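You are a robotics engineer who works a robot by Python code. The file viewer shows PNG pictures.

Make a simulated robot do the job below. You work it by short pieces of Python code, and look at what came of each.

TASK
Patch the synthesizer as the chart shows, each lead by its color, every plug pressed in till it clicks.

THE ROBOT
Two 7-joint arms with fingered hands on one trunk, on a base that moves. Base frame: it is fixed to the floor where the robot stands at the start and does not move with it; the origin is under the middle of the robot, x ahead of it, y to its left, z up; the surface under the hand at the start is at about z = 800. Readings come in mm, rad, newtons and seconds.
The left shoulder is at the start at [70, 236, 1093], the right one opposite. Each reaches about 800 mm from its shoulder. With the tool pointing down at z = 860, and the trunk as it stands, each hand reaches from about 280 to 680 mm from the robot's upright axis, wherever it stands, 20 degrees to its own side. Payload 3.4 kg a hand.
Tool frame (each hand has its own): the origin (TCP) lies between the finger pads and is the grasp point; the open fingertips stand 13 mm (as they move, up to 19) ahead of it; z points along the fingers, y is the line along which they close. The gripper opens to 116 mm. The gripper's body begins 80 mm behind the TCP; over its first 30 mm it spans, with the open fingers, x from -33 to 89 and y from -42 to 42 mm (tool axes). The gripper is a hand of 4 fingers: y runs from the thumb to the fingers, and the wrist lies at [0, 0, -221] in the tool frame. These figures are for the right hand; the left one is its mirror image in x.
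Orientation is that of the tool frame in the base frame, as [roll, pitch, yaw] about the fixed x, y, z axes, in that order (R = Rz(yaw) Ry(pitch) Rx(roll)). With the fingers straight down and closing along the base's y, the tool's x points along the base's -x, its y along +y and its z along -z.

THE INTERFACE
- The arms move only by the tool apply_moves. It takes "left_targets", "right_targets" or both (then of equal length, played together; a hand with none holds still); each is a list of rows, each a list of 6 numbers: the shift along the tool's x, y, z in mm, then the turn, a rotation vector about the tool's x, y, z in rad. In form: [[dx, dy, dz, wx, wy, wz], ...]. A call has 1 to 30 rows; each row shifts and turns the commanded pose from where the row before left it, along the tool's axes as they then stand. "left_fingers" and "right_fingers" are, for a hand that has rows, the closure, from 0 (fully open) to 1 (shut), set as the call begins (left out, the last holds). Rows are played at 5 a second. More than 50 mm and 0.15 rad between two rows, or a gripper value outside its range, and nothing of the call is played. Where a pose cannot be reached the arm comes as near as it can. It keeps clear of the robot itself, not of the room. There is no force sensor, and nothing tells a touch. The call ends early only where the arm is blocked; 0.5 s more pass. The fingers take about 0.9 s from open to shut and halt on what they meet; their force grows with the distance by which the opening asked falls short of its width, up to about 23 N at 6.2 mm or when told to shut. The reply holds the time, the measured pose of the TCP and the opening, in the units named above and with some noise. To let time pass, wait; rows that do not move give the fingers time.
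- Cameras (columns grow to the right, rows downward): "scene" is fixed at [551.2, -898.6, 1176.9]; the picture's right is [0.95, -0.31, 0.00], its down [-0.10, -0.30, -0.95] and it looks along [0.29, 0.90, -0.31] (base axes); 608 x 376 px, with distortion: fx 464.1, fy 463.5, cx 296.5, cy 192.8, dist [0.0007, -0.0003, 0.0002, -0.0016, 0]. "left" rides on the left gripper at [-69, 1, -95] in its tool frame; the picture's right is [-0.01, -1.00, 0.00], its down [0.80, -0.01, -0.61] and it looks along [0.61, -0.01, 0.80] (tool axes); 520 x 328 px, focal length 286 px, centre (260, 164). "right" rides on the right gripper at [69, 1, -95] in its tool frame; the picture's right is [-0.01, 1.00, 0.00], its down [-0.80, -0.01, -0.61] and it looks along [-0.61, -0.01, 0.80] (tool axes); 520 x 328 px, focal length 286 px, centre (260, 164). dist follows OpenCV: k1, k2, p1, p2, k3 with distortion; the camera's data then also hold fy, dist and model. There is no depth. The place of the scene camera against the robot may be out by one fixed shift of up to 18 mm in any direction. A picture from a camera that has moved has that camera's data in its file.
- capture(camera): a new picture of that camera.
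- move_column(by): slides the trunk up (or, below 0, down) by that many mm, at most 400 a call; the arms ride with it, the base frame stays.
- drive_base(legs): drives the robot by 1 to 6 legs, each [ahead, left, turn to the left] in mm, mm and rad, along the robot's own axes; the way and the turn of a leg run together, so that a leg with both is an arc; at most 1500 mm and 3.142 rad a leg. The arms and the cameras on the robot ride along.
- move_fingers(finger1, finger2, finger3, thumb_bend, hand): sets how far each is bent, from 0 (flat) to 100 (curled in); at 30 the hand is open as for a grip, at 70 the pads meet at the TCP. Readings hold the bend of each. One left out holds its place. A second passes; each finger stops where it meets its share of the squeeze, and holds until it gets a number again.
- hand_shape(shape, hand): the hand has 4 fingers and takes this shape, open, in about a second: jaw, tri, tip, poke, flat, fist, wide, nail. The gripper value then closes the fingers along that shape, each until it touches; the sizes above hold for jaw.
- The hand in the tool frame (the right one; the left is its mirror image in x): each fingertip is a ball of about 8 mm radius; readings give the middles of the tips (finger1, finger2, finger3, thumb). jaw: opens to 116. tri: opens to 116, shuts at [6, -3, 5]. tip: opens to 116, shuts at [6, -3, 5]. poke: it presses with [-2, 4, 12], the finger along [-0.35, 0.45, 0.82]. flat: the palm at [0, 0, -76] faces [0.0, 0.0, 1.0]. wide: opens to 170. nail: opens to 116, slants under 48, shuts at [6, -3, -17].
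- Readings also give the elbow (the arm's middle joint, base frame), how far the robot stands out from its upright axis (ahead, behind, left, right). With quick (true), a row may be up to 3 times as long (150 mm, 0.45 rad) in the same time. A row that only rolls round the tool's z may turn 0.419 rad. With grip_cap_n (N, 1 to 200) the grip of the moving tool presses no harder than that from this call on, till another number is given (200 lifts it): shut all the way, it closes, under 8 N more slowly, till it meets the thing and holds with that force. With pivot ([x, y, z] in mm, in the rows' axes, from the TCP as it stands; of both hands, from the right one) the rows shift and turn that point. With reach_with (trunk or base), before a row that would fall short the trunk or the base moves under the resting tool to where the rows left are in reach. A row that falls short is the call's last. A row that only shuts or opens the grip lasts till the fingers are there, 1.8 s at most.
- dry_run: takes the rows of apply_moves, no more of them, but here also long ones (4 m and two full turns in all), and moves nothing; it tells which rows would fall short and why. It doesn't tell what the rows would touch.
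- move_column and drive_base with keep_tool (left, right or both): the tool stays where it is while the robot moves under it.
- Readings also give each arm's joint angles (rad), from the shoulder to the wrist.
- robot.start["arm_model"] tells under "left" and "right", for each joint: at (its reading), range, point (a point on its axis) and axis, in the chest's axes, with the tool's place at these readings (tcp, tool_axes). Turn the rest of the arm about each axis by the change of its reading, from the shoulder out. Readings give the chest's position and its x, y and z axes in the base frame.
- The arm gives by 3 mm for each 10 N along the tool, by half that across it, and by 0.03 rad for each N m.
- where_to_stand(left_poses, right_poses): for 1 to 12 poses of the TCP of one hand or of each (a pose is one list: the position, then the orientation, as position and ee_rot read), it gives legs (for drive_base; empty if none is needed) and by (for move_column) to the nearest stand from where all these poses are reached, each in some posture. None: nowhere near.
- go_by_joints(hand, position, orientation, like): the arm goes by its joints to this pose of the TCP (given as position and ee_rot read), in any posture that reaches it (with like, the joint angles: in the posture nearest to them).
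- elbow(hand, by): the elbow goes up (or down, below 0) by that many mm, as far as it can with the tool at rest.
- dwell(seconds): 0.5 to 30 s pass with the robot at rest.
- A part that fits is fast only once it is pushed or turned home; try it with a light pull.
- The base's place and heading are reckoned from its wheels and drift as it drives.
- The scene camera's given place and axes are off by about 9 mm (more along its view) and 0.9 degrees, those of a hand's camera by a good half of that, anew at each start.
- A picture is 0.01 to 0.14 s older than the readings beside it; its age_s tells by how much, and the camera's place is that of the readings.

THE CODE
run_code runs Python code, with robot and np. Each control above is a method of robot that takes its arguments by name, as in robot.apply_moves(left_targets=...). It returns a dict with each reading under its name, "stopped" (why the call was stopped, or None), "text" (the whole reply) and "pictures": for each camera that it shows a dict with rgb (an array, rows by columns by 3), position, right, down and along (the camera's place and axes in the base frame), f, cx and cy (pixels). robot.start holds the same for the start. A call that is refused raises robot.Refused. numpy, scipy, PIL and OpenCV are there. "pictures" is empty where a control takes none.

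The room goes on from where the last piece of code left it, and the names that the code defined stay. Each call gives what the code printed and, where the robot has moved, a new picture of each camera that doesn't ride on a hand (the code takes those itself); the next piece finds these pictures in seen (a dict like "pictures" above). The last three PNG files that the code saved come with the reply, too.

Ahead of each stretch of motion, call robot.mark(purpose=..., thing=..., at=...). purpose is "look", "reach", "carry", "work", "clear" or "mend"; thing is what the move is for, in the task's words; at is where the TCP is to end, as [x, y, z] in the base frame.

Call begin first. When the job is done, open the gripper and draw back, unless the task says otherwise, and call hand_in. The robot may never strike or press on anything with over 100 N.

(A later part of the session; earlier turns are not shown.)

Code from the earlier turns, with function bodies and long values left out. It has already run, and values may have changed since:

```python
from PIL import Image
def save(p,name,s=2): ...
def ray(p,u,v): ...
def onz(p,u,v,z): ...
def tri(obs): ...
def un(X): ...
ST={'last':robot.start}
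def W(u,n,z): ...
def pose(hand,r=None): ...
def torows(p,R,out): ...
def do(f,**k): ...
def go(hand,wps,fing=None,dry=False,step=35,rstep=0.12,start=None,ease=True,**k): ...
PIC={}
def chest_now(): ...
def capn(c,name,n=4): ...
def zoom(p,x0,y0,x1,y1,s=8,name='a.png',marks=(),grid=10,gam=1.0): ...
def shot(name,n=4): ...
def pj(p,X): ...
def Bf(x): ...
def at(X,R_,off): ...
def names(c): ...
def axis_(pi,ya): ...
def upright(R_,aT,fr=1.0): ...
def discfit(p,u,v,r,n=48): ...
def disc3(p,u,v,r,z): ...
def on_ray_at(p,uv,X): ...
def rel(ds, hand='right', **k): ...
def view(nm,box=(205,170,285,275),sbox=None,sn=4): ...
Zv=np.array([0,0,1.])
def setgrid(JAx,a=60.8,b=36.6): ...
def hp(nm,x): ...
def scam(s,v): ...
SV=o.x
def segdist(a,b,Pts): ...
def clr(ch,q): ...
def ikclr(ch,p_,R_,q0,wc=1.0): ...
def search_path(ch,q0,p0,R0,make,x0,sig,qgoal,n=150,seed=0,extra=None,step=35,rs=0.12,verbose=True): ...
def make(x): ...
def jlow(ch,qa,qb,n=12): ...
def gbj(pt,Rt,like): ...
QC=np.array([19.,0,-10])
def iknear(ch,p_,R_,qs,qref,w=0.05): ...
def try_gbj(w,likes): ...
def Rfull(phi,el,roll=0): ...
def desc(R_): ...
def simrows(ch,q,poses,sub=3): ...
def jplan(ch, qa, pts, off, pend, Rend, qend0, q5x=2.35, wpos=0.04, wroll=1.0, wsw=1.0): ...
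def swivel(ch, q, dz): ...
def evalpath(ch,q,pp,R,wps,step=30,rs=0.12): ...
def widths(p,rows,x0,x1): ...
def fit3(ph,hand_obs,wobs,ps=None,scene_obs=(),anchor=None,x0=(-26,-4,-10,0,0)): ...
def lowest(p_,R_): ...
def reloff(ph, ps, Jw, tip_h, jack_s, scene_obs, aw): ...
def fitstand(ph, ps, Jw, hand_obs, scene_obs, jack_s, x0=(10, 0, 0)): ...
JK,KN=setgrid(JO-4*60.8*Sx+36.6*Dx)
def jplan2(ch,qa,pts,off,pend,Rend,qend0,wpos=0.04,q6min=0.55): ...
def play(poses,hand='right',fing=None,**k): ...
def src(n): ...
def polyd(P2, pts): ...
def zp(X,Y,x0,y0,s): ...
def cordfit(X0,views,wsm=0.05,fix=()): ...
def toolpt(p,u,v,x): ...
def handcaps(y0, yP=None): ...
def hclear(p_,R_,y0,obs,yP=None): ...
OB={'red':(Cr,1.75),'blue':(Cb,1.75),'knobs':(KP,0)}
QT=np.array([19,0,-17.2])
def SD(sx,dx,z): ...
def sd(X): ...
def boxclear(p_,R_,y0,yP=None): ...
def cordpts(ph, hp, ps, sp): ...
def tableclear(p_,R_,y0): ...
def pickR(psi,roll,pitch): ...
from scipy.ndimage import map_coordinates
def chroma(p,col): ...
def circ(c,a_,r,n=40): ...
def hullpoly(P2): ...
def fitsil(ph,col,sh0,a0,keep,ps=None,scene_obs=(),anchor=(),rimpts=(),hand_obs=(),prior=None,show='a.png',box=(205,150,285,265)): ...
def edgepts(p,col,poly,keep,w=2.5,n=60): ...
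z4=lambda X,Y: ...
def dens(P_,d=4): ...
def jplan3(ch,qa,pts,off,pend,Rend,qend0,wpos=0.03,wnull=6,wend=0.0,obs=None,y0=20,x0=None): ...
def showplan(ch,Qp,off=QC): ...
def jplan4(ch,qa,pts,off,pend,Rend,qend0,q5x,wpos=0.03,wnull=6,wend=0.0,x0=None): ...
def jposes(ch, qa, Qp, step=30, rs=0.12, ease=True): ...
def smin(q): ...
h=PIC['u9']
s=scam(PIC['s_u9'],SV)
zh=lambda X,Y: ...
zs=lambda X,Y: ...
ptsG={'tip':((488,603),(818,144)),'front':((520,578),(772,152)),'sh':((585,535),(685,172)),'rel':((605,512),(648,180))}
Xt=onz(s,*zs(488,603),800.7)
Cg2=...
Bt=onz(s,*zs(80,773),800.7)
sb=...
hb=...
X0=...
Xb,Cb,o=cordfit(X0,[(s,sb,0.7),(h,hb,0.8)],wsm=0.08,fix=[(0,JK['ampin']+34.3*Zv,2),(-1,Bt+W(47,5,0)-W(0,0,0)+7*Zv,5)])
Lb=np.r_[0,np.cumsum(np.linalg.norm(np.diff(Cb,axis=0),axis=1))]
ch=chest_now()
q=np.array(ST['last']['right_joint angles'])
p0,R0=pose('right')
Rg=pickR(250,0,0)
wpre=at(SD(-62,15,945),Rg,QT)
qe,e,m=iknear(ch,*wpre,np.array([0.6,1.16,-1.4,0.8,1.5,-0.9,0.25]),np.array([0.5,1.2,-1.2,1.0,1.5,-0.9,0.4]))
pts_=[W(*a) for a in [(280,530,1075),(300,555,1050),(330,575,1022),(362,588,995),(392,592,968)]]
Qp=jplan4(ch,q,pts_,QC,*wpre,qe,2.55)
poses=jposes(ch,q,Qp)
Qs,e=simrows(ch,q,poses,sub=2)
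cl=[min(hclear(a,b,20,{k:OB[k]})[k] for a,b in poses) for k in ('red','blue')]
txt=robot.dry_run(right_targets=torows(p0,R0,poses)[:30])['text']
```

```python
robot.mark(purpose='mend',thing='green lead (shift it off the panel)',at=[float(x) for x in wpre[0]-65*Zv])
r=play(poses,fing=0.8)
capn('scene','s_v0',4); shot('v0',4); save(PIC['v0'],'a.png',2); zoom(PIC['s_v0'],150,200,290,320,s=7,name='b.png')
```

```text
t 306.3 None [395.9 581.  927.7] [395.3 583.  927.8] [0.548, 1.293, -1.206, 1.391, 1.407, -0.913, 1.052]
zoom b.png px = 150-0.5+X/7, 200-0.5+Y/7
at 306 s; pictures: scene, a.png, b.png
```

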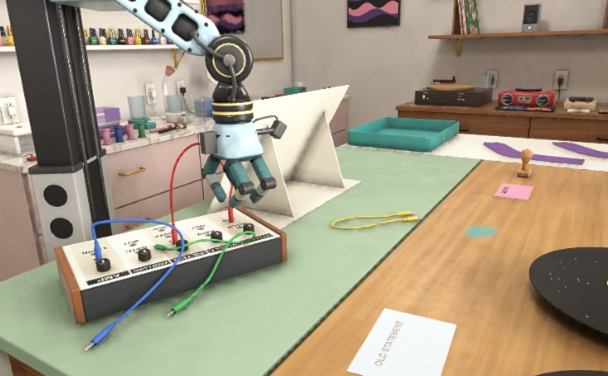

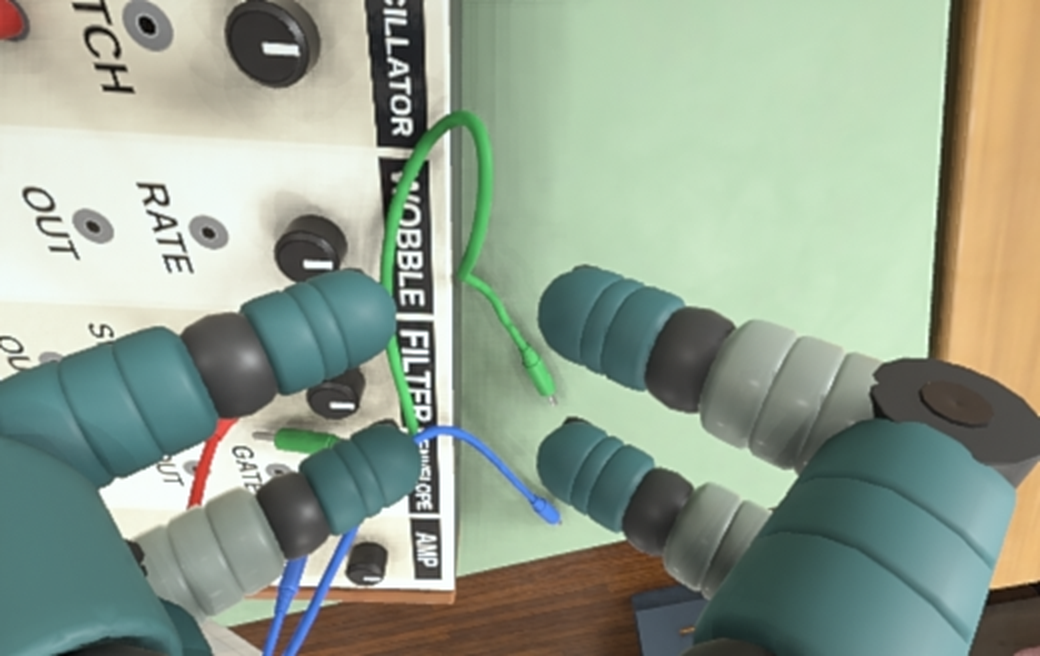

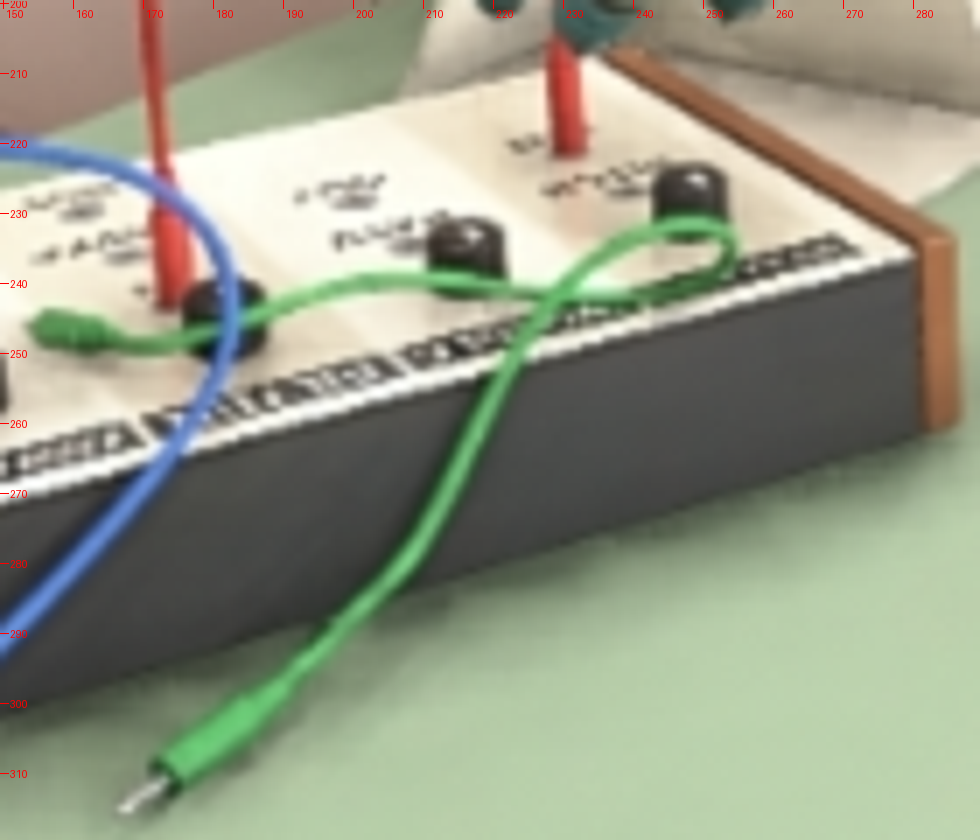

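```python
h=PIC['v0']; s=scam(PIC['s_v0'],SV); zs=lambda X,Y:np.array(zp(X,Y,150,200,7))
sg=np.array([zs(*a) for a in [(287,688),(340,630),(395,577),(425,535),(455,472),(490,400),(530,328),(570,277),(620,243),(680,225),(715,230),(730,250),(715,275),(680,290),(620,298),(540,294),(470,283),(400,279),(340,290),(280,312),(200,338),(150,347),(108,340)]])
hg=np.array([(527,350),(512,326),(497,302),(480,284),(467,277),(470,258),(480,232),(486,200),(486,160),(480,128),(463,117),(440,128),(418,155),(400,190),(390,230),(386,270),(393,340),(403,385),(413,425)])/2-0.25
X0=np.array([SD(*a) for a in [(-179,32,809),(-155,20,814),(-133,8,830),(-115,10,852),(-98,13,872),(-75,13,880),(-57,5,872),(-62,-8,861),(-88,-15,860),(-115,-17,866),(-142,-15,870),(-168,-13,864),(-188,-22,859),(-191,-45,860)]])
Xg,Cgr,o=cordfit(X0,[(s,sg,0.6),(h,hg,0.6)],wsm=0.05,fix=[(0,W(299.8,555.8,808),2),(-1,onz(PIC['u9'],*zp(580,432,90,190,5),860.3),2)])
print(o.fun[:42].round(1)); Lg=np.r_[0,np.cumsum(np.linalg.norm(np.diff(Cgr,axis=0),axis=1))]; print('len',Lg[-1])
for s_ in range(0,int(Lg[-1]),12):
    X=np.array([np.interp(s_,Lg,Cgr[:,k]) for k in range(3)]); print(s_,un(X).round(1),sd(X))
print([(pj(h,k+17*Zv)*2+.5).round(0) for k in KN.values()] if isinstance(KN,dict) else [(pj(h,k+17*Zv)*2+.5).round(0) for k in KN], (pj(h,JK['rate'])*2+.5).round(0),(pj(h,JK['pitch'])*2+.5).round(0))
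```

```text
[ 0.8 -0.4  0.4 -0.1 -1.1 -0.4 -0.3 -0.5 -0.1 -0.3  0.7  1.9 -0.6 -0.3  0.4 -0.2  0.1  0.1 -0.3  0.5  0.  -1.1  0.9 -1.  -0.1  0.2  0.5  0.5 -0.3 -0.   0.4 -0.3  0.4
  0.1  0.2 -0.3  0.2 -0.3  0.3 -0.3  0.2 -0. ]
len 353.8424403323535
0 [295.8 558.9 810.1] [-181.4   36.4  810.1]
12 [307.5 558.7 812.8] [-170.9   31.3  812.8]
24 [319.1 558.4 815.6] [-160.3   26.2  815.6]
36 [330.6 558.4 819.2] [-150.    21.4  819.2]
48 [341.3 558.7 824.5] [-140.1   17.2  824.5]
60 [350.4 559.6 832.2] [-131.5   14.1  832.2]
72 [357.5 560.9 841.8] [-124.4   12.3  841.8]
84 [364.4 562.3 851.5] [-117.6   10.8  851.5]
96 [371.9 564.1 860.7] [-110.     9.2  860.7]
108 [379.8 567.1 869.2] [-101.6    8.7  869.2]
120 [387.4 572.4 876.7] [-92.5  10.2 876.7]
132 [396.1 579.1 881.5] [-81.8  12.7 881.5]
144 [406.3 585.3 881.6] [-70.   14.1 881.6]
156 [416.8 589.2 877.7] [-58.8  13.3 877.7]
168 [423.3 586.5 869. ] [-54.   8. 869.]
180 [421.3 577.6 861.4] [-59.5   0.8 861.4]
192 [416.1 567.9 856.9] [-68.4  -5.8 856.9]
204 [408.8 558.4 856.4] [-78.9 -11.4 856.4]
216 [400.3 550.4 859. ] [-90. -15. 859.]
228 [390.8 544.3 863. ] [-101.2  -16.6  863. ]
240 [380.6 539.8 867.4] [-112.4  -16.5  867.4]
252 [369.9 536.2 871.6] [-123.5  -15.3  871.6]
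264 [358.7 533.1 874.6] [-135.   -13.4  874.6]
276 [347.2 530.  875.2] [-146.8  -11.4  875.2]
288 [335.8 526.5 873.8] [-158.6   -9.7  873.8]
300 [324.7 522.1 872.9] [-170.5   -9.2  872.9]
312 [314.3 516.2 873.8] [-182.4  -10.2  873.8]
324 [305.9 507.8 874.7] [-193.6  -14.2  874.7]
336 [307.6 497.8 870.6] [-196.2  -24.   870.6]
348 [316.2 492.9 863.9] [-190.5  -32.   863.9]
[array([366., 580.]), array([355., 508.]), array([339., 412.]), array([317., 273.]), array([283.,  60.])] [203. 237.] [143.  30.]
at 306 s; pictures: none, as the robot has not moved
```

```python
OB['green']=(Cgr,1.75)
Rg=pickR(246,0,0); wg=at(SD(-75,13.5,878),Rg,QT)
print(hclear(*wg,16,OB),boxclear(*wg,16))
r=go('right',[(wg[0]+28*Zv,Rg),(wg[0]+14*Zv,Rg)],fing=0.86,step=16)
capn('scene','s_v1',3); shot('v1',3); zoom(PIC['v1'],160,40,320,240,s=5,name='a.png'); zoom(PIC['s_v1'],200,190,290,270,s=11,name='b.png')
```

```text
{'red': (np.float64(41.2), 'P-p'), 'blue': (np.float64(41.8), 'P-m'), 'knobs': (np.float64(12.1), 'P-m'), 'green': (np.float64(6.0), 'P-d')} (np.float64(8.4), 'Q-n')
t 307.8 stopped None base [459.0, 373.7, -0.29] chest [461.0, 378.9, 1419.1]
right p [ 661.  -205.7  875.8] un [384.24 575.84 875.8 ] gap 15.7 q [0.483, 1.169, -1.215, 1.201, 1.438, -0.813, 1.025] elb un [ 278.85  379.45 1307.8 ]
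 err [ 0.31 -0.93  1.  ] [ 0.48 -0.11  0.07]
zoom a.png px = 160-0.5+X/5, 40-0.5+Y/5
zoom b.png px = 200-0.5+X/11, 190-0.5+Y/11
at 308 s; pictures: scene, a.png, b.png
```

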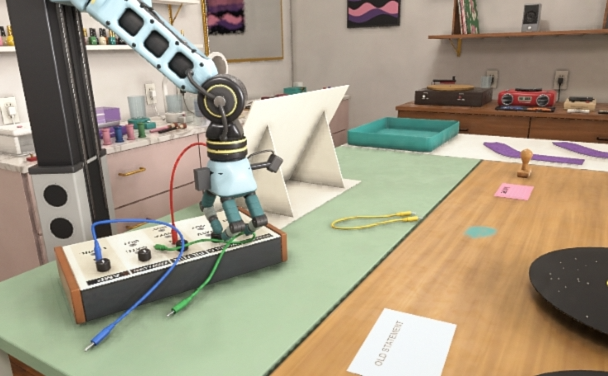

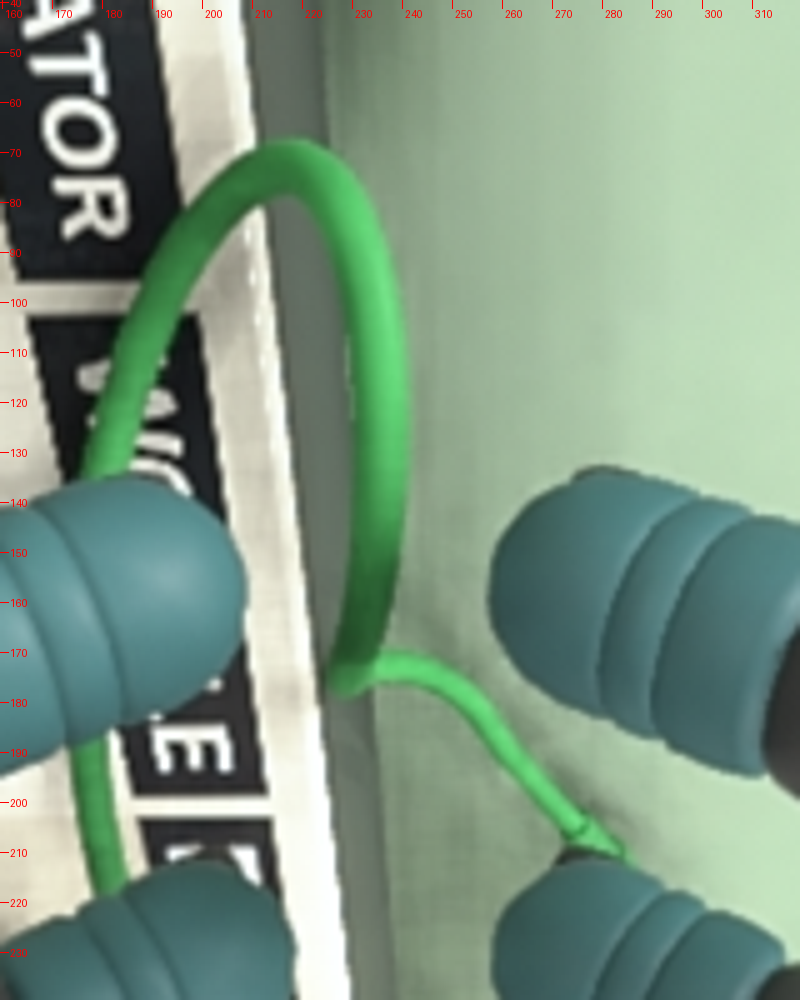

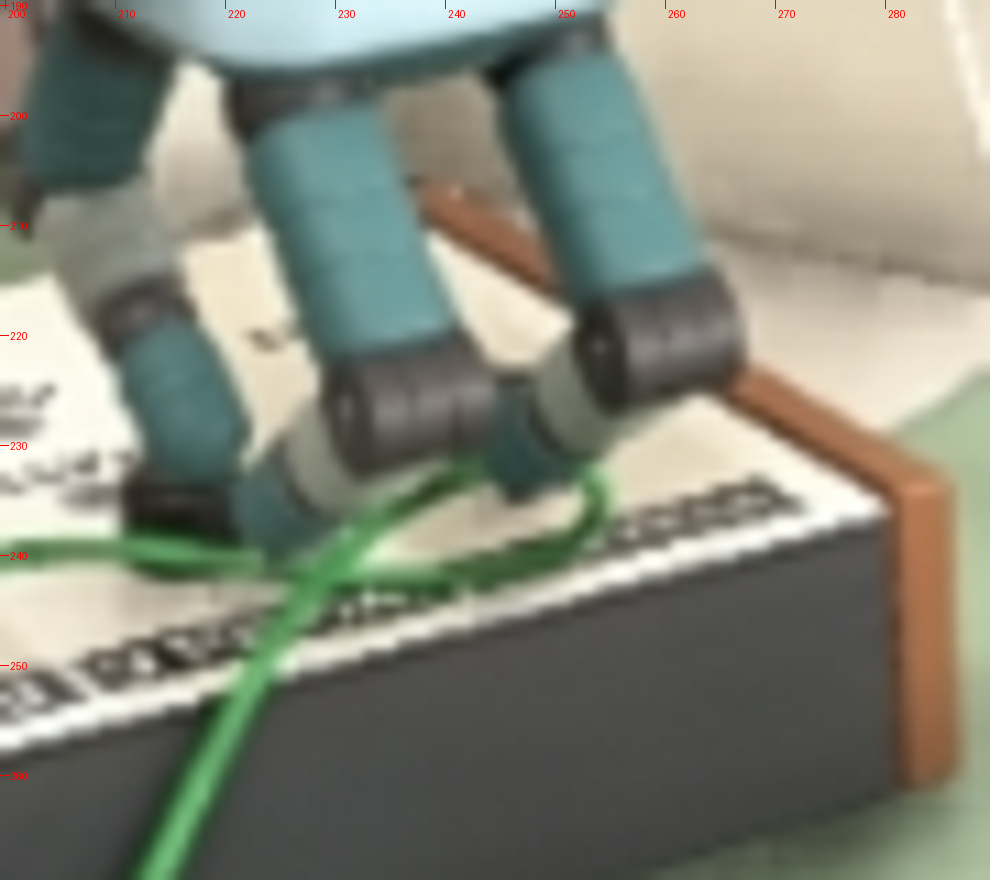

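```python
def width(p,col,u_,v_,half=12):
    A=chroma(p,col); xs=np.arange(u_-half,u_+half,0.1); pr=map_coordinates(A,[np.full_like(xs,v_),xs],order=1)
    i0=len(xs)//2; out=[]
    for sgn in (-1,1):
        bg=pr[:10].mean() if sgn<0 else pr[-10:].mean()
        seg=pr[i0::sgn]; top=np.median(pr[i0-15:i0+15]); 
        # local level just inside the edge
        j=np.argmax(seg<(top+bg)/2); top2=seg[max(j-22,0):max(j-12,1)].mean(); j=np.argmax(seg<(top2+bg)/2); out.append(xs[i0+sgn*j])
    return np.mean(out),out[1]-out[0]
h=PIC['v1']
for v_ in (100,110,120,130,140,150):
    c,w_=width(h,'green',235,v_); X=np.array(h['position'])+ray(h,c,v_)[1]/(ray(h,c,v_)[1]@h['along'])*3.5*h['f']/w_; print(v_,round(c,1),round(w_,2),(h['R'].T@(X-h['t'])).round(1),sd(X))
h=PIC['u2']
for v_ in (150,160):
    c,w_=width(h,'green',233.5,v_,11); X=onz(h,c,v_,803.2); print('u2',round(c,1),round(w_,2),'dia',w_*((X-h['position'])@h['along'])/h['f'])
h=PIC['u1']
for v_ in (105,115,125):
    c,w_=width(h,'green',239,v_,11); X=onz(h,c,v_,803.2); print('u1',round(c,1),round(w_,2),'dia',w_*((X-h['position'])@h['along'])/h['f'])
h=PIC['v1']; print([ (pj(h,np.array([np.interp(s_,Lg,Cgr[:,k]) for k in range(3)]))).round(0) for s_ in range(100,190,10)])
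print(tri([(PIC['v1'],*zp(293,165,160,40,5)),(PIC['v0'],463/2-.25,118/2-.25)]), sd(tri([(PIC['v1'],*zp(293,165,160,40,5)),(PIC['v0'],463/2-.25,118/2-.25)])[0]))
```

```text
100 233.9 11.5 [ 38.1   1.3 -13.3] [-55.9  14.3 889.3]
110 235.2 11.3 [ 35.    1.5 -13.8] [-59.   14.6 889.7]
120 235.9 11.2 [ 32.2   1.6 -15. ] [-61.8  14.8 890.9]
130 236.0 11.1 [ 29.3   1.6 -16.2] [-64.7  14.8 892.1]
140 235.3 10.9 [ 25.9   1.2 -16.7] [-68.1  14.4 892.6]
150 234.6 10.3 [ 20.3   0.5 -14.3] [-73.7  13.8 890.2]
u2 233.9 9.6 dia 3.6622330958396963
u2 234.7 10.0 dia 3.9936403922764434
u1 239.1 8.6 dia 3.770395848983965
u1 239.4 8.3 dia 3.7727164640223085
u1 239.3 8.2 dia 3.8695208752507595
[array([231., 176.]), array([229., 173.]), array([230., 168.]), array([234., 158.]), array([236., 138.]), array([236., 111.]), array([231.,  82.]), array([217.,  70.]), array([205.,  78.])]
(array([ 696.51, -188.59,  866.64]), [array([-0.3, -0.8]), array([0.2, 0.6])]) [-55.3   6.9 866.6]
at 308 s; pictures: none, as the robot has not moved
```

```python
p0,R0=pose('right')
r=rel([-6*Zv+R0[:,1]*1.0,-5*Zv])
r=do(robot.apply_moves,right_targets=[[0]*6],right_fingers=1.0,grip_cap_n=10); print(r['right_fingertips'])
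shot('v2',2); capn('scene','s_v2',2); zoom(PIC['v2'],160,40,320,240,s=5,name='a.png'); zoom(PIC['s_v2'],200,190,290,270,s=11,name='b.png')
```

```text
t 308.7 None un [384.5 575.7 863.9] tips [[19.0, 16.1, -17.6], [-18.8, 15.9, -18.2], [-18.8, -15.8, -16.5], [19.3, -16.6, -18.2]]
[[18.7, 7.9, -17.0], [-18.6, 6.3, -15.9], [-19.4, -6.2, -15.1], [19.2, -8.2, -16.7]]
zoom a.png px = 160-0.5+X/5, 40-0.5+Y/5
zoom b.png px = 200-0.5+X/11, 190-0.5+Y/11
at 310 s; pictures: scene, a.png, b.png
```

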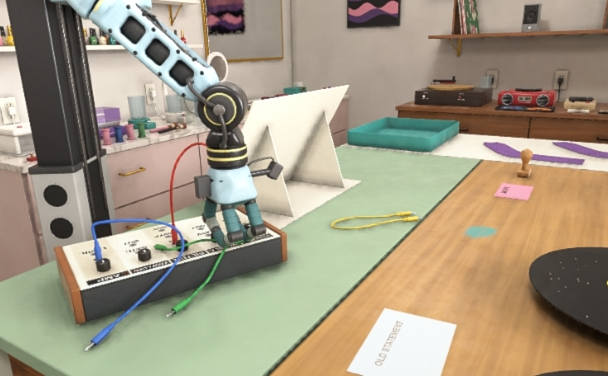

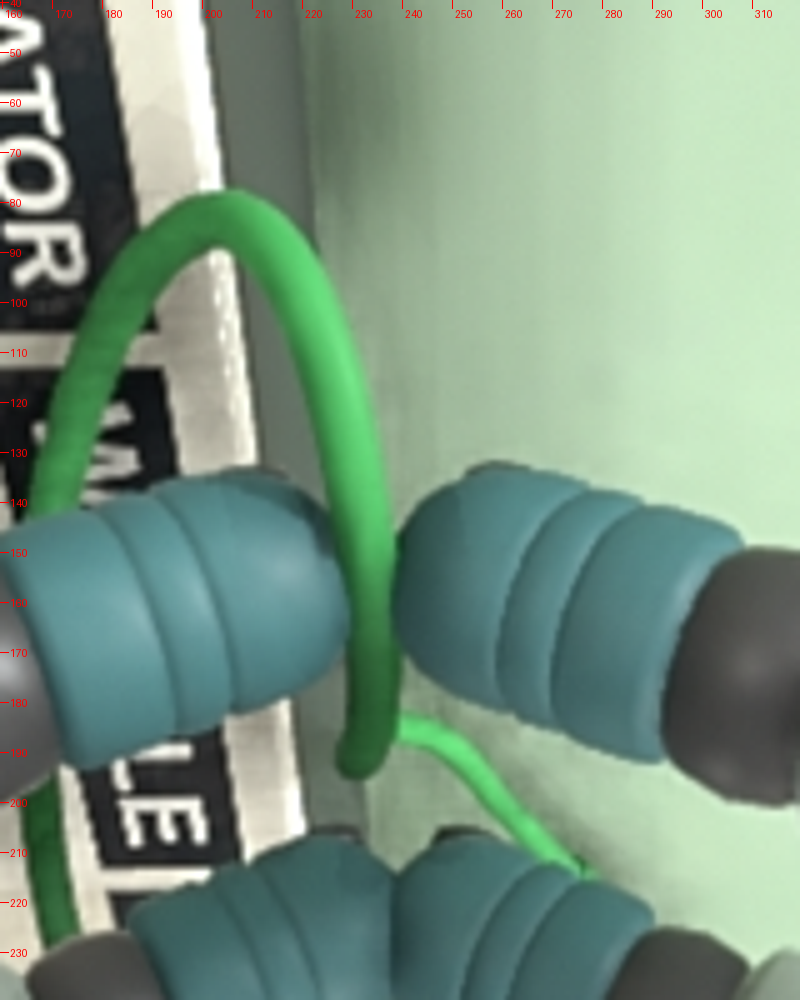

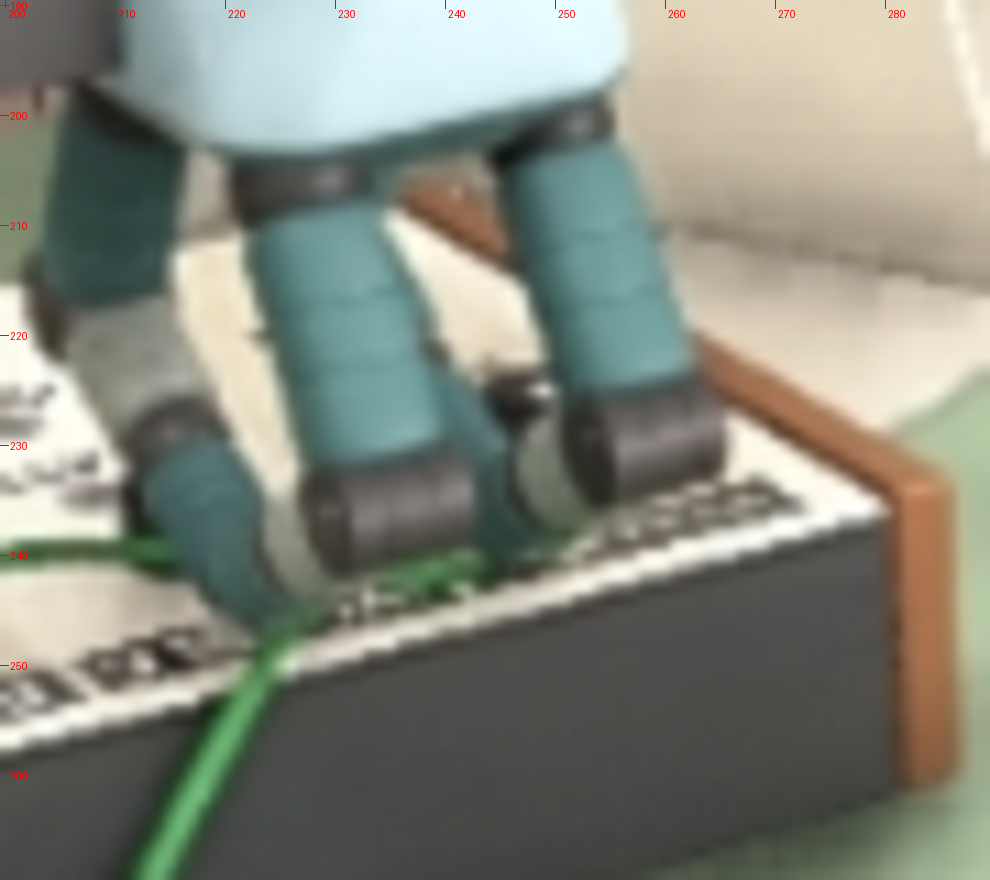

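```python
ch=chest_now(); q=np.array(ST['last']['right_joint angles']); p0,R0=pose('right')
wps=[at(SD(-60,30,890),Rg,QT),at(SD(-15,55,905),Rg,QT),at(SD(10,70,935),Rg,QT)]
poses,Qs,e,m,dq=evalpath(ch,q,p0,R0,wps,step=14); print(e,m.min(),Qs[-1].round(2),np.min([clr(ch,x) for x in Qs],axis=0).round(0))
robot.mark(purpose='mend',thing='green lead (shift it off the panel)',at=[float(x) for x in wps[-1][0]])
if e<0.01 and m.min()>0.1: r=play(poses); print(r['right_fingertips'])
shot('v3',1); capn('scene','s_v3',1); save(PIC['v3'],'a.png',2); zoom(PIC['s_v3'],70,150,340,360,s=4,name='b.png')
```

```text
0.00018592013296560213 0.7696317034830891 [ 0.77  0.92 -1.18  0.8   1.41 -1.06  0.85] [337. 239. 238.]
t 312.6 None [437.1 661.1 917.5] [438.1 661.8 917.8] [0.745, 0.93, -1.148, 0.838, 1.395, -1.061, 0.869]
[[18.7, 7.9, -17.0], [-19.2, 5.1, -16.5], [-19.2, -5.1, -16.9], [19.2, -8.2, -16.7]]
zoom b.png px = 70-0.5+X/4, 150-0.5+Y/4
at 313 s; pictures: scene, a.png, b.png
```

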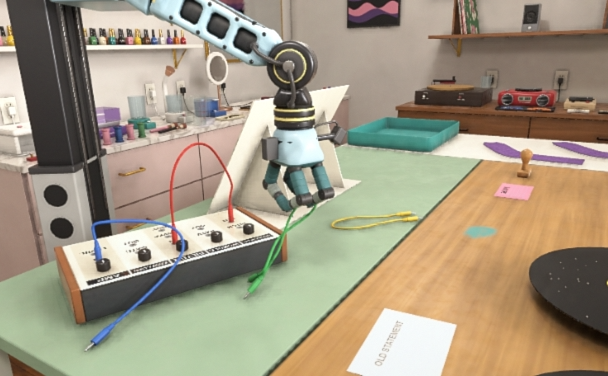

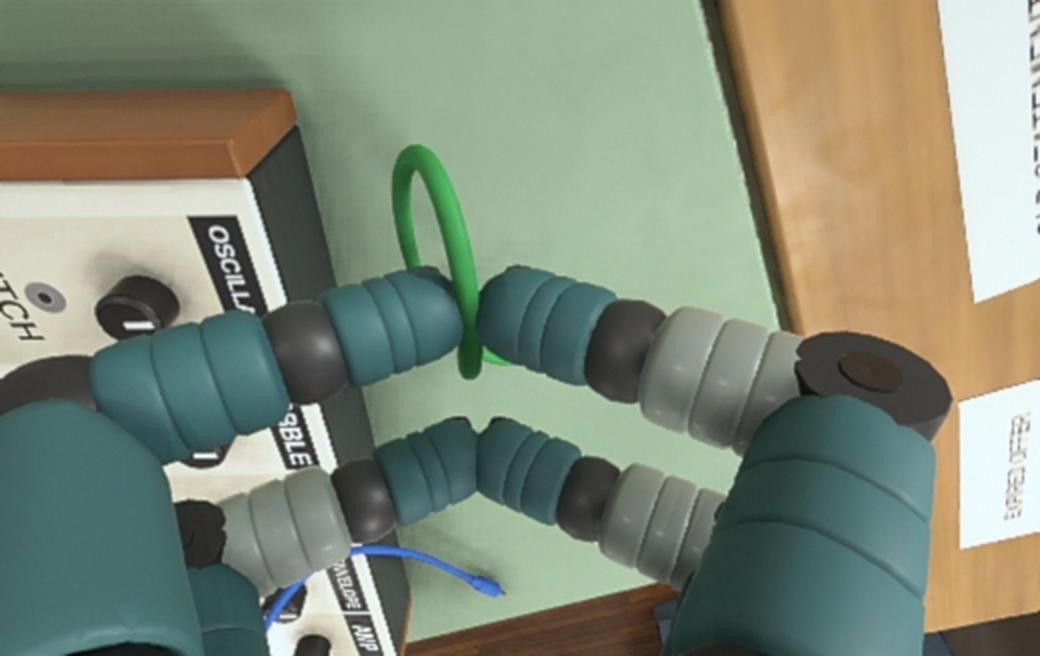

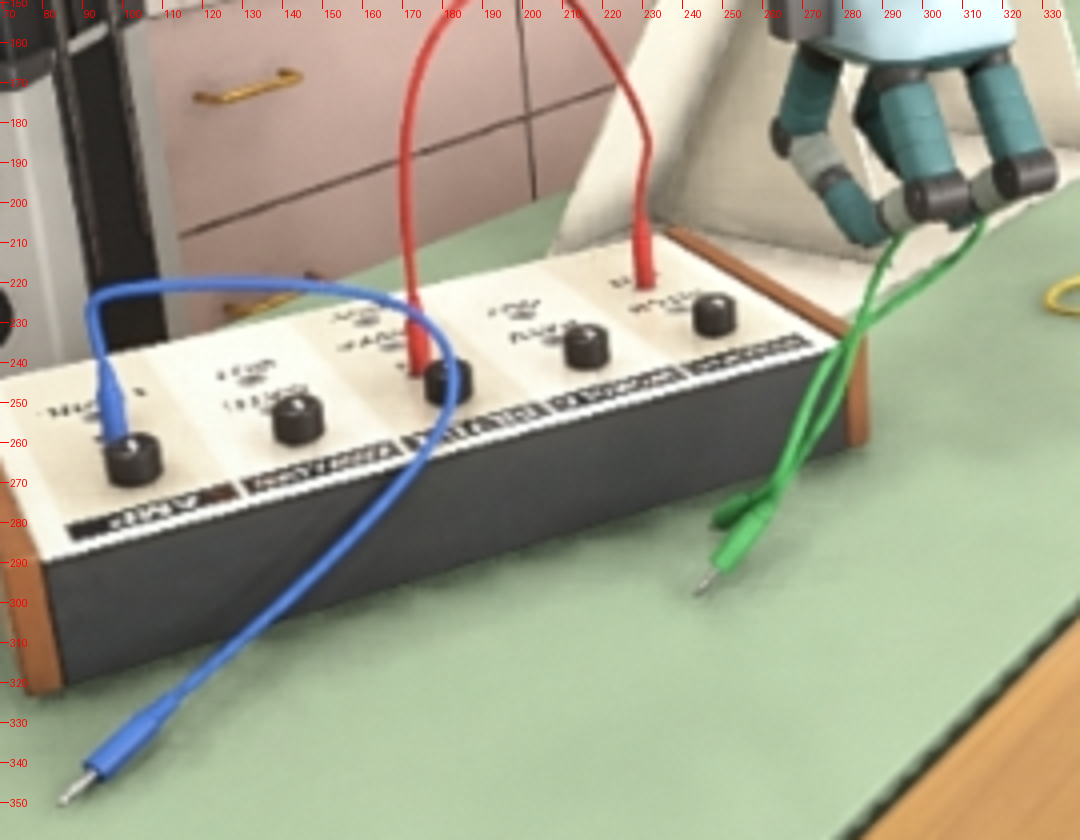

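```python
ch=chest_now(); q=np.array(ST['last']['right_joint angles']); p0,R0=pose('right')
print(un(p0+R0@QT))
wps=[at(W(435,680,975),pickR(240,0,0),QT),at(W(390,690,1005),pickR(228,0,0),QT),at(W(320,688,1012),pickR(212,0,0),QT),at(W(262,682,1008),pickR(200,0,0),QT)]
poses,Qs,e,m,dq=evalpath(ch,q,p0,R0,wps,step=18,rs=0.08); print(e,m.min(),Qs[-1].round(2),len(poses))
robot.mark(purpose='mend',thing='green lead (lay it on free table)',at=[float(x) for x in wps[-1][0]])
if e<0.01 and m.min()>0.1: r=play(poses); print(r['right_fingertips'])
fr=[]
for i in range(3):
    c=robot.capture(camera='scene')['pictures']['scene']; fr.append(c['rgb'][140:370,140:290])
Image.fromarray(np.hstack(fr)).resize((150*3*3,230*3),Image.LANCZOS).save('b.png')
shot('v4',1); save(PIC['v4'],'a.png',2)
```

```text
[454.55 668.82 934.68]
9.20218279369153e-05 0.7708584274030654 [ 0.63  1.27 -1.05  0.81  1.67 -1.11  1.27] 14
t 315.9 None [255.1 663.3 990.6] [255.5 664.1 990.8] [0.616, 1.286, -1.056, 0.829, 1.682, -1.101, 1.279]
[[18.7, 7.9, -17.0], [-19.2, 5.1, -16.5], [-19.2, -5.1, -16.9], [19.2, -8.2, -16.7]]
at 318 s; pictures: scene, b.png, a.png
```

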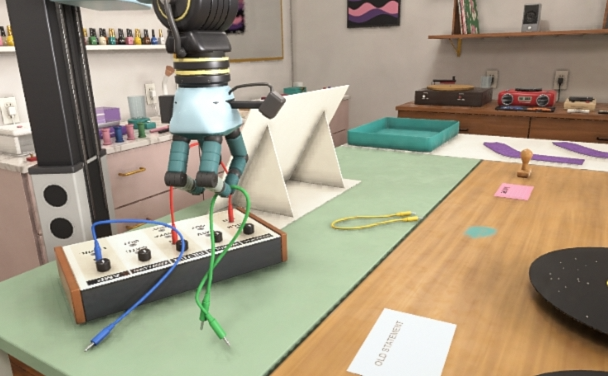

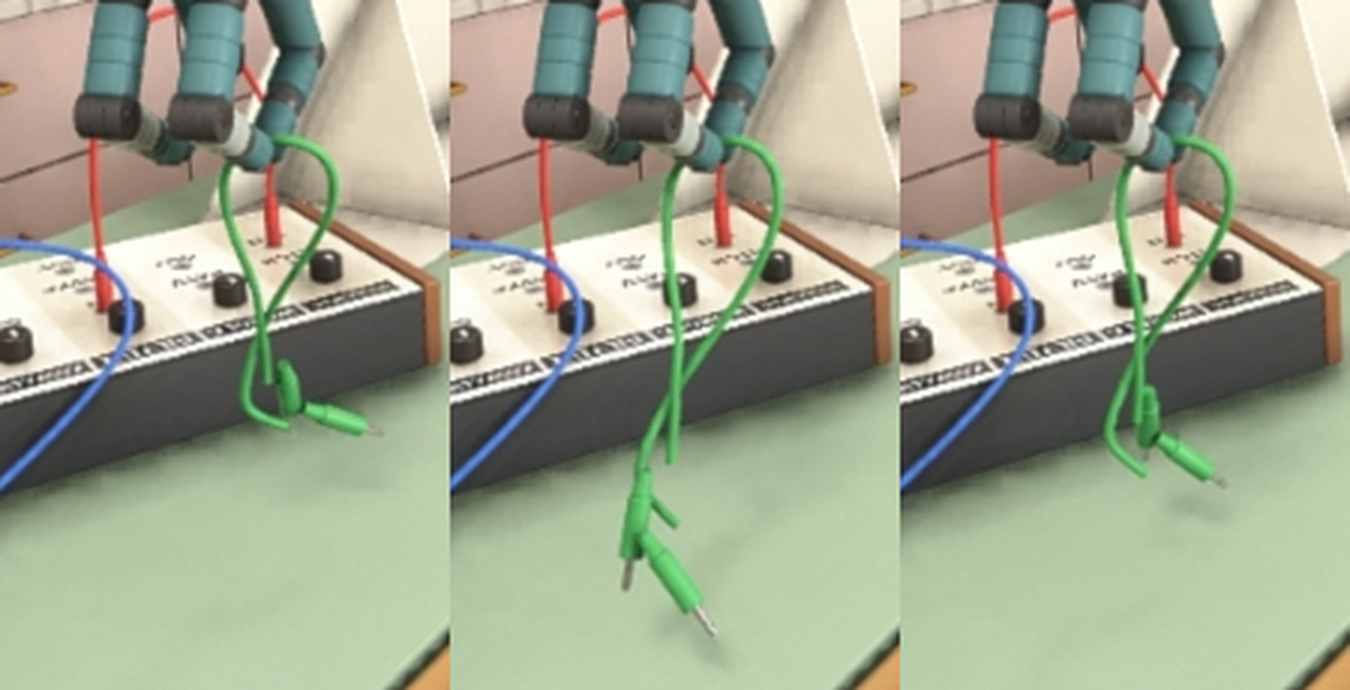

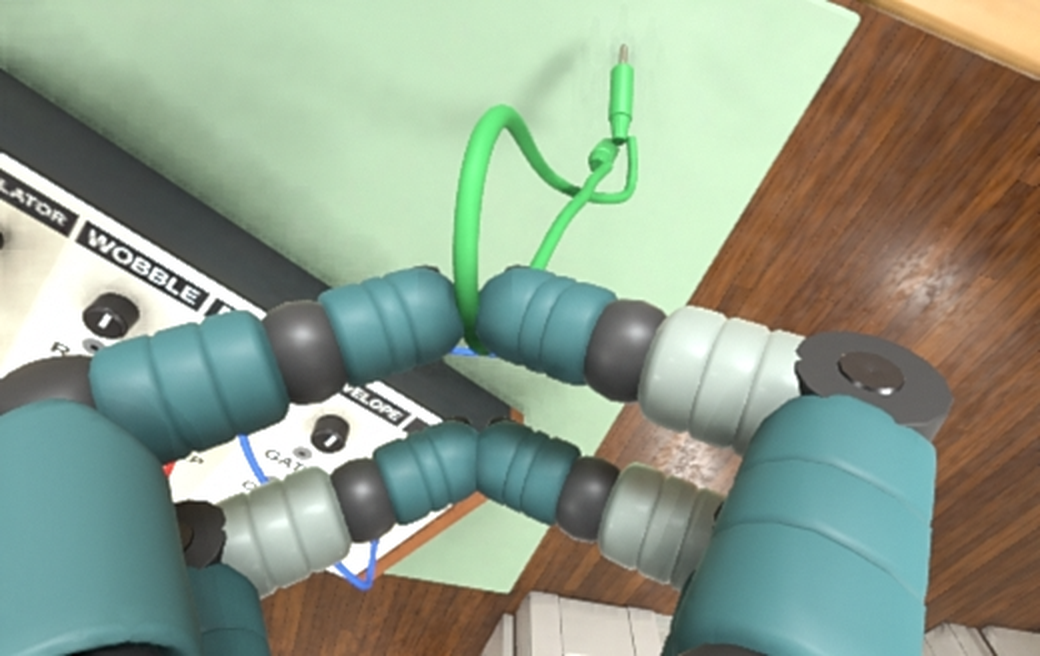

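```python
capn('scene','s_v5',2); shot('v5',2); zoom(PIC['s_v5'],160,170,290,370,s=5,name='b.png'); zoom(PIC['v5'],190,0,350,190,s=5,name='a.png'); print(PIC['s_v5'].get('age_s'))
```

```text
zoom b.png px = 160-0.5+X/5, 170-0.5+Y/5
zoom a.png px = 190-0.5+X/5, 0-0.5+Y/5
0.041
at 323 s; pictures: b.png, a.png
```

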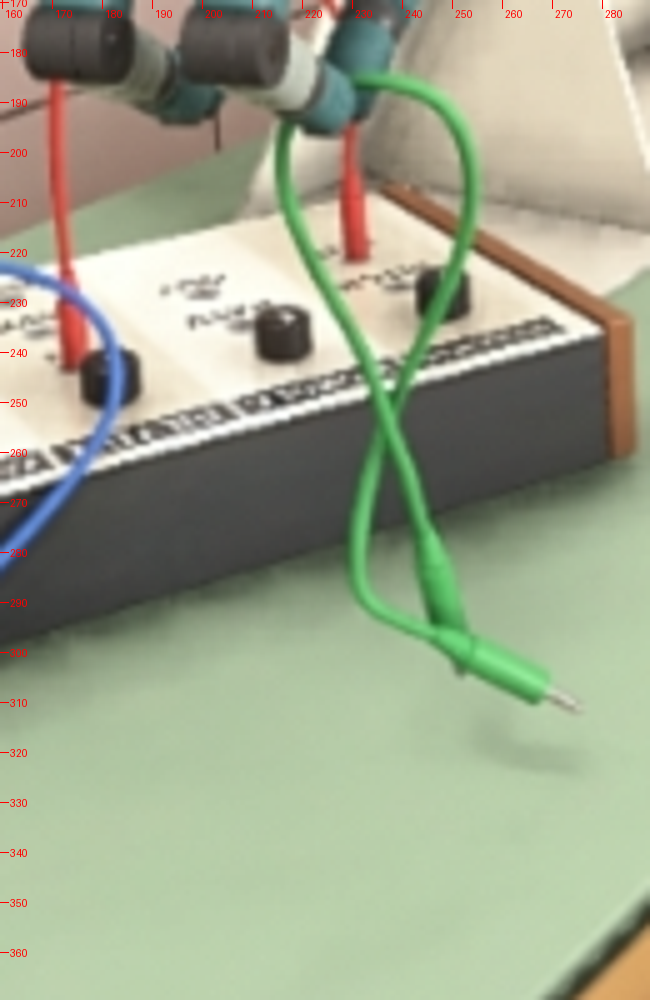

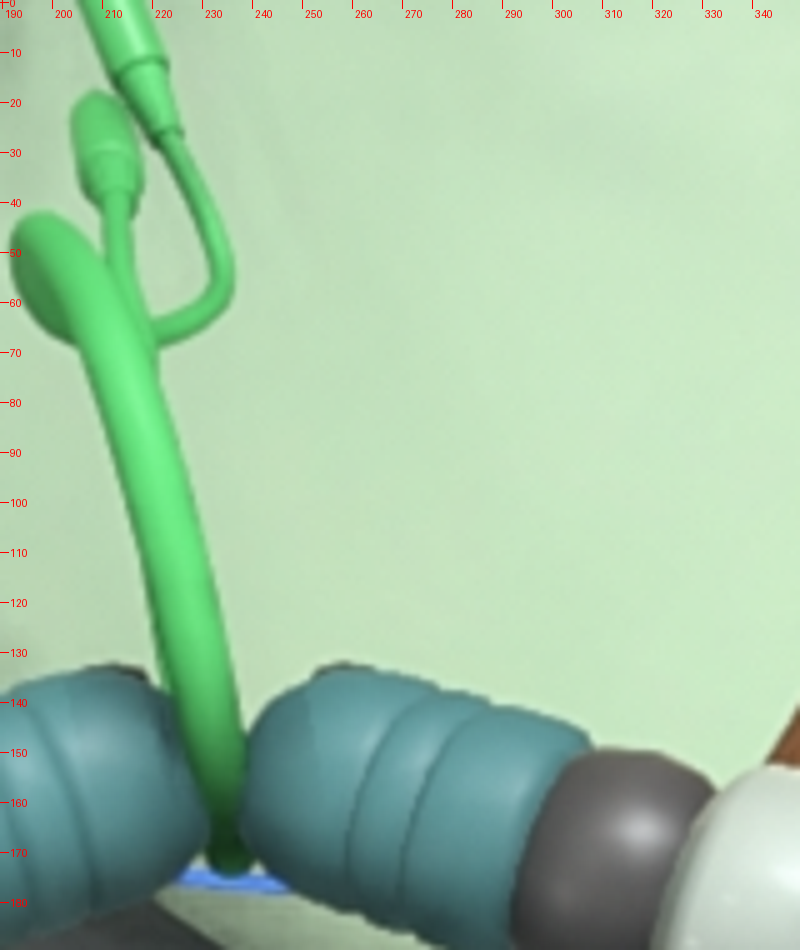

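```python
ch=chest_now(); q=np.array(ST['last']['right_joint angles']); p0,R0=pose('right')
Rl=pickR(200,0,0)
wps=[at(W(268,668,975),Rl,QT),at(W(290,655,940),Rl,QT),at(W(335,645,895),Rl,QT),at(W(375,640,862),Rl,QT)]
poses,Qs,e,m,dq=evalpath(ch,q,p0,R0,wps,step=14,rs=0.08); print(e,m.min(),Qs[-1].round(2),len(poses),boxclear(*wps[-1],25))
robot.mark(purpose='mend',thing='green lead (lay it on free table)',at=[float(x) for x in wps[-1][0]])
if e<0.01 and m.min()>0.1: r=play(poses); print(r['right_fingertips'])
capn('scene','s_v6',2); shot('v6',2); zoom(PIC['s_v6'],150,200,330,370,s=5,name='b.png'); save(PIC['v6'],'a.png',2)
```

```text
0.0001923203558365009 0.5868102997464326 [ 0.58  0.87 -1.16  0.62  1.55 -0.86  1.45] 15 (np.float64(16.3), 'P-m')
t 327.4 None [367.7 624.1 845.3] [368.5 622.1 844.8] [0.56, 0.88, -1.117, 0.634, 1.524, -0.867, 1.452]
[[18.7, 7.9, -17.0], [-19.2, 5.1, -16.5], [-19.2, -5.1, -16.9], [19.2, -8.2, -16.7]]
zoom b.png px = 150-0.5+X/5, 200-0.5+Y/5
at 328 s; pictures: scene, b.png, a.png
```

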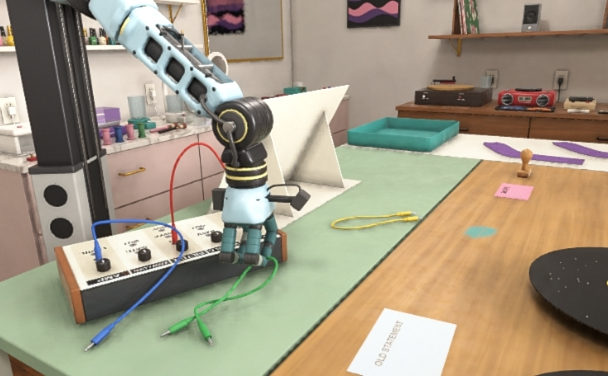

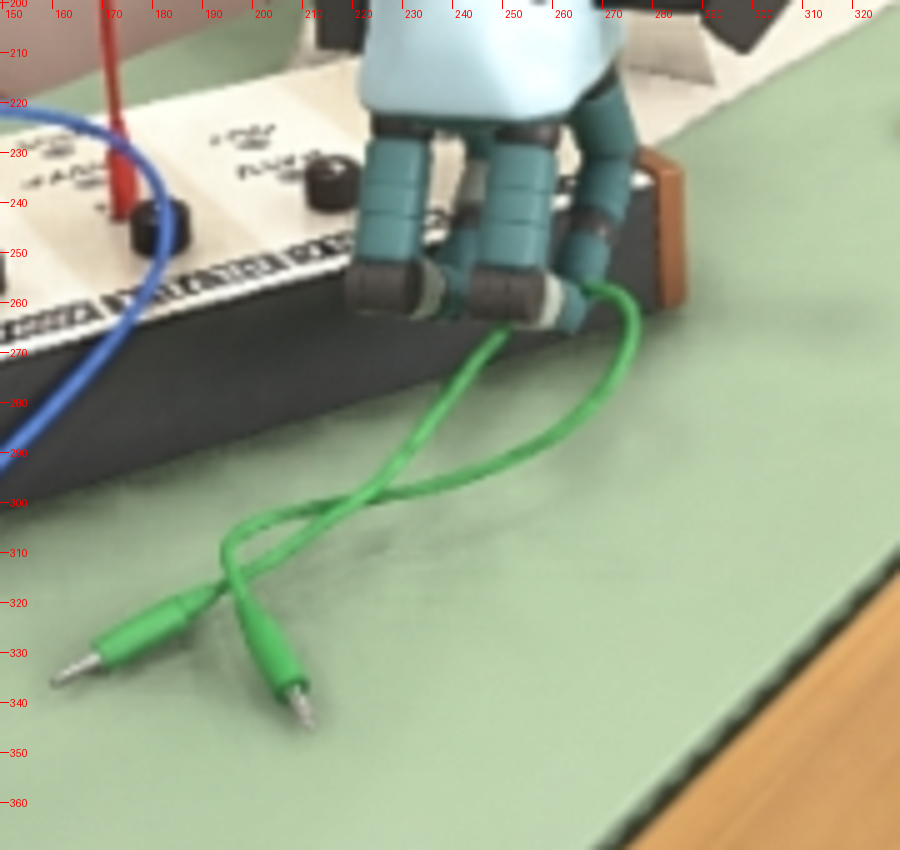

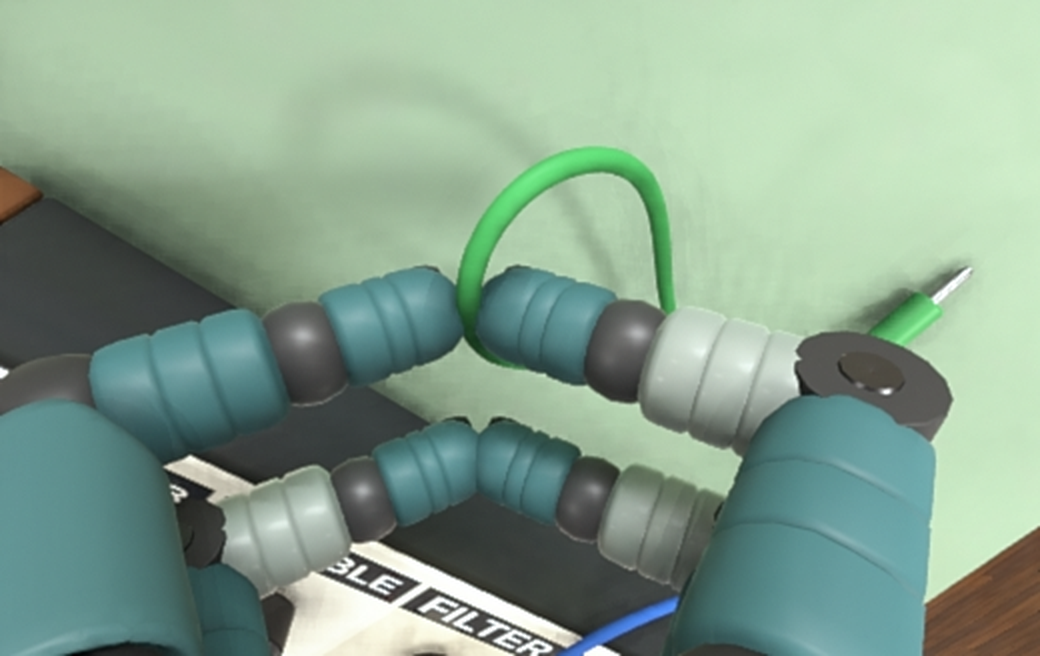

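```python
ch=chest_now(); q=np.array(ST['last']['right_joint angles']); p0,R0=pose('right')
wps=[at(W(372,642,868),pickR(245,0,0),QT),at(W(368,648,870),pickR(290,0,0),QT),at(W(364,655,866),pickR(335,0,0),QT)]
poses,Qs,e,m,dq=evalpath(ch,q,p0,R0,wps,step=14,rs=0.15); print(e,m.min(),Qs[-1].round(2),Qs[:,3].min(),len(poses),min(boxclear(a,b,8) for a,b in poses),min(hclear(a,b,8,{'b':OB['blue']})['b'] for a,b in poses))
if e<0.01 and m.min()>0.1: r=play(poses); print(r['right_fingertips'])
capn('scene','s_v7',2); shot('v7',2); zoom(PIC['s_v7'],150,200,330,370,s=5,name='b.png'); save(PIC['v7'],'a.png',2)
```

```text
0.07618249106755913 0.2045045385766186 [ 0.64  0.55  0.41  0.24  0.17 -1.02 -1.28] 0.2394145385766186 17 (np.float64(21.1), 'P-p') (np.float64(50.4), 'P-p')
zoom b.png px = 150-0.5+X/5, 200-0.5+Y/5
at 328 s; pictures: b.png, a.png
```

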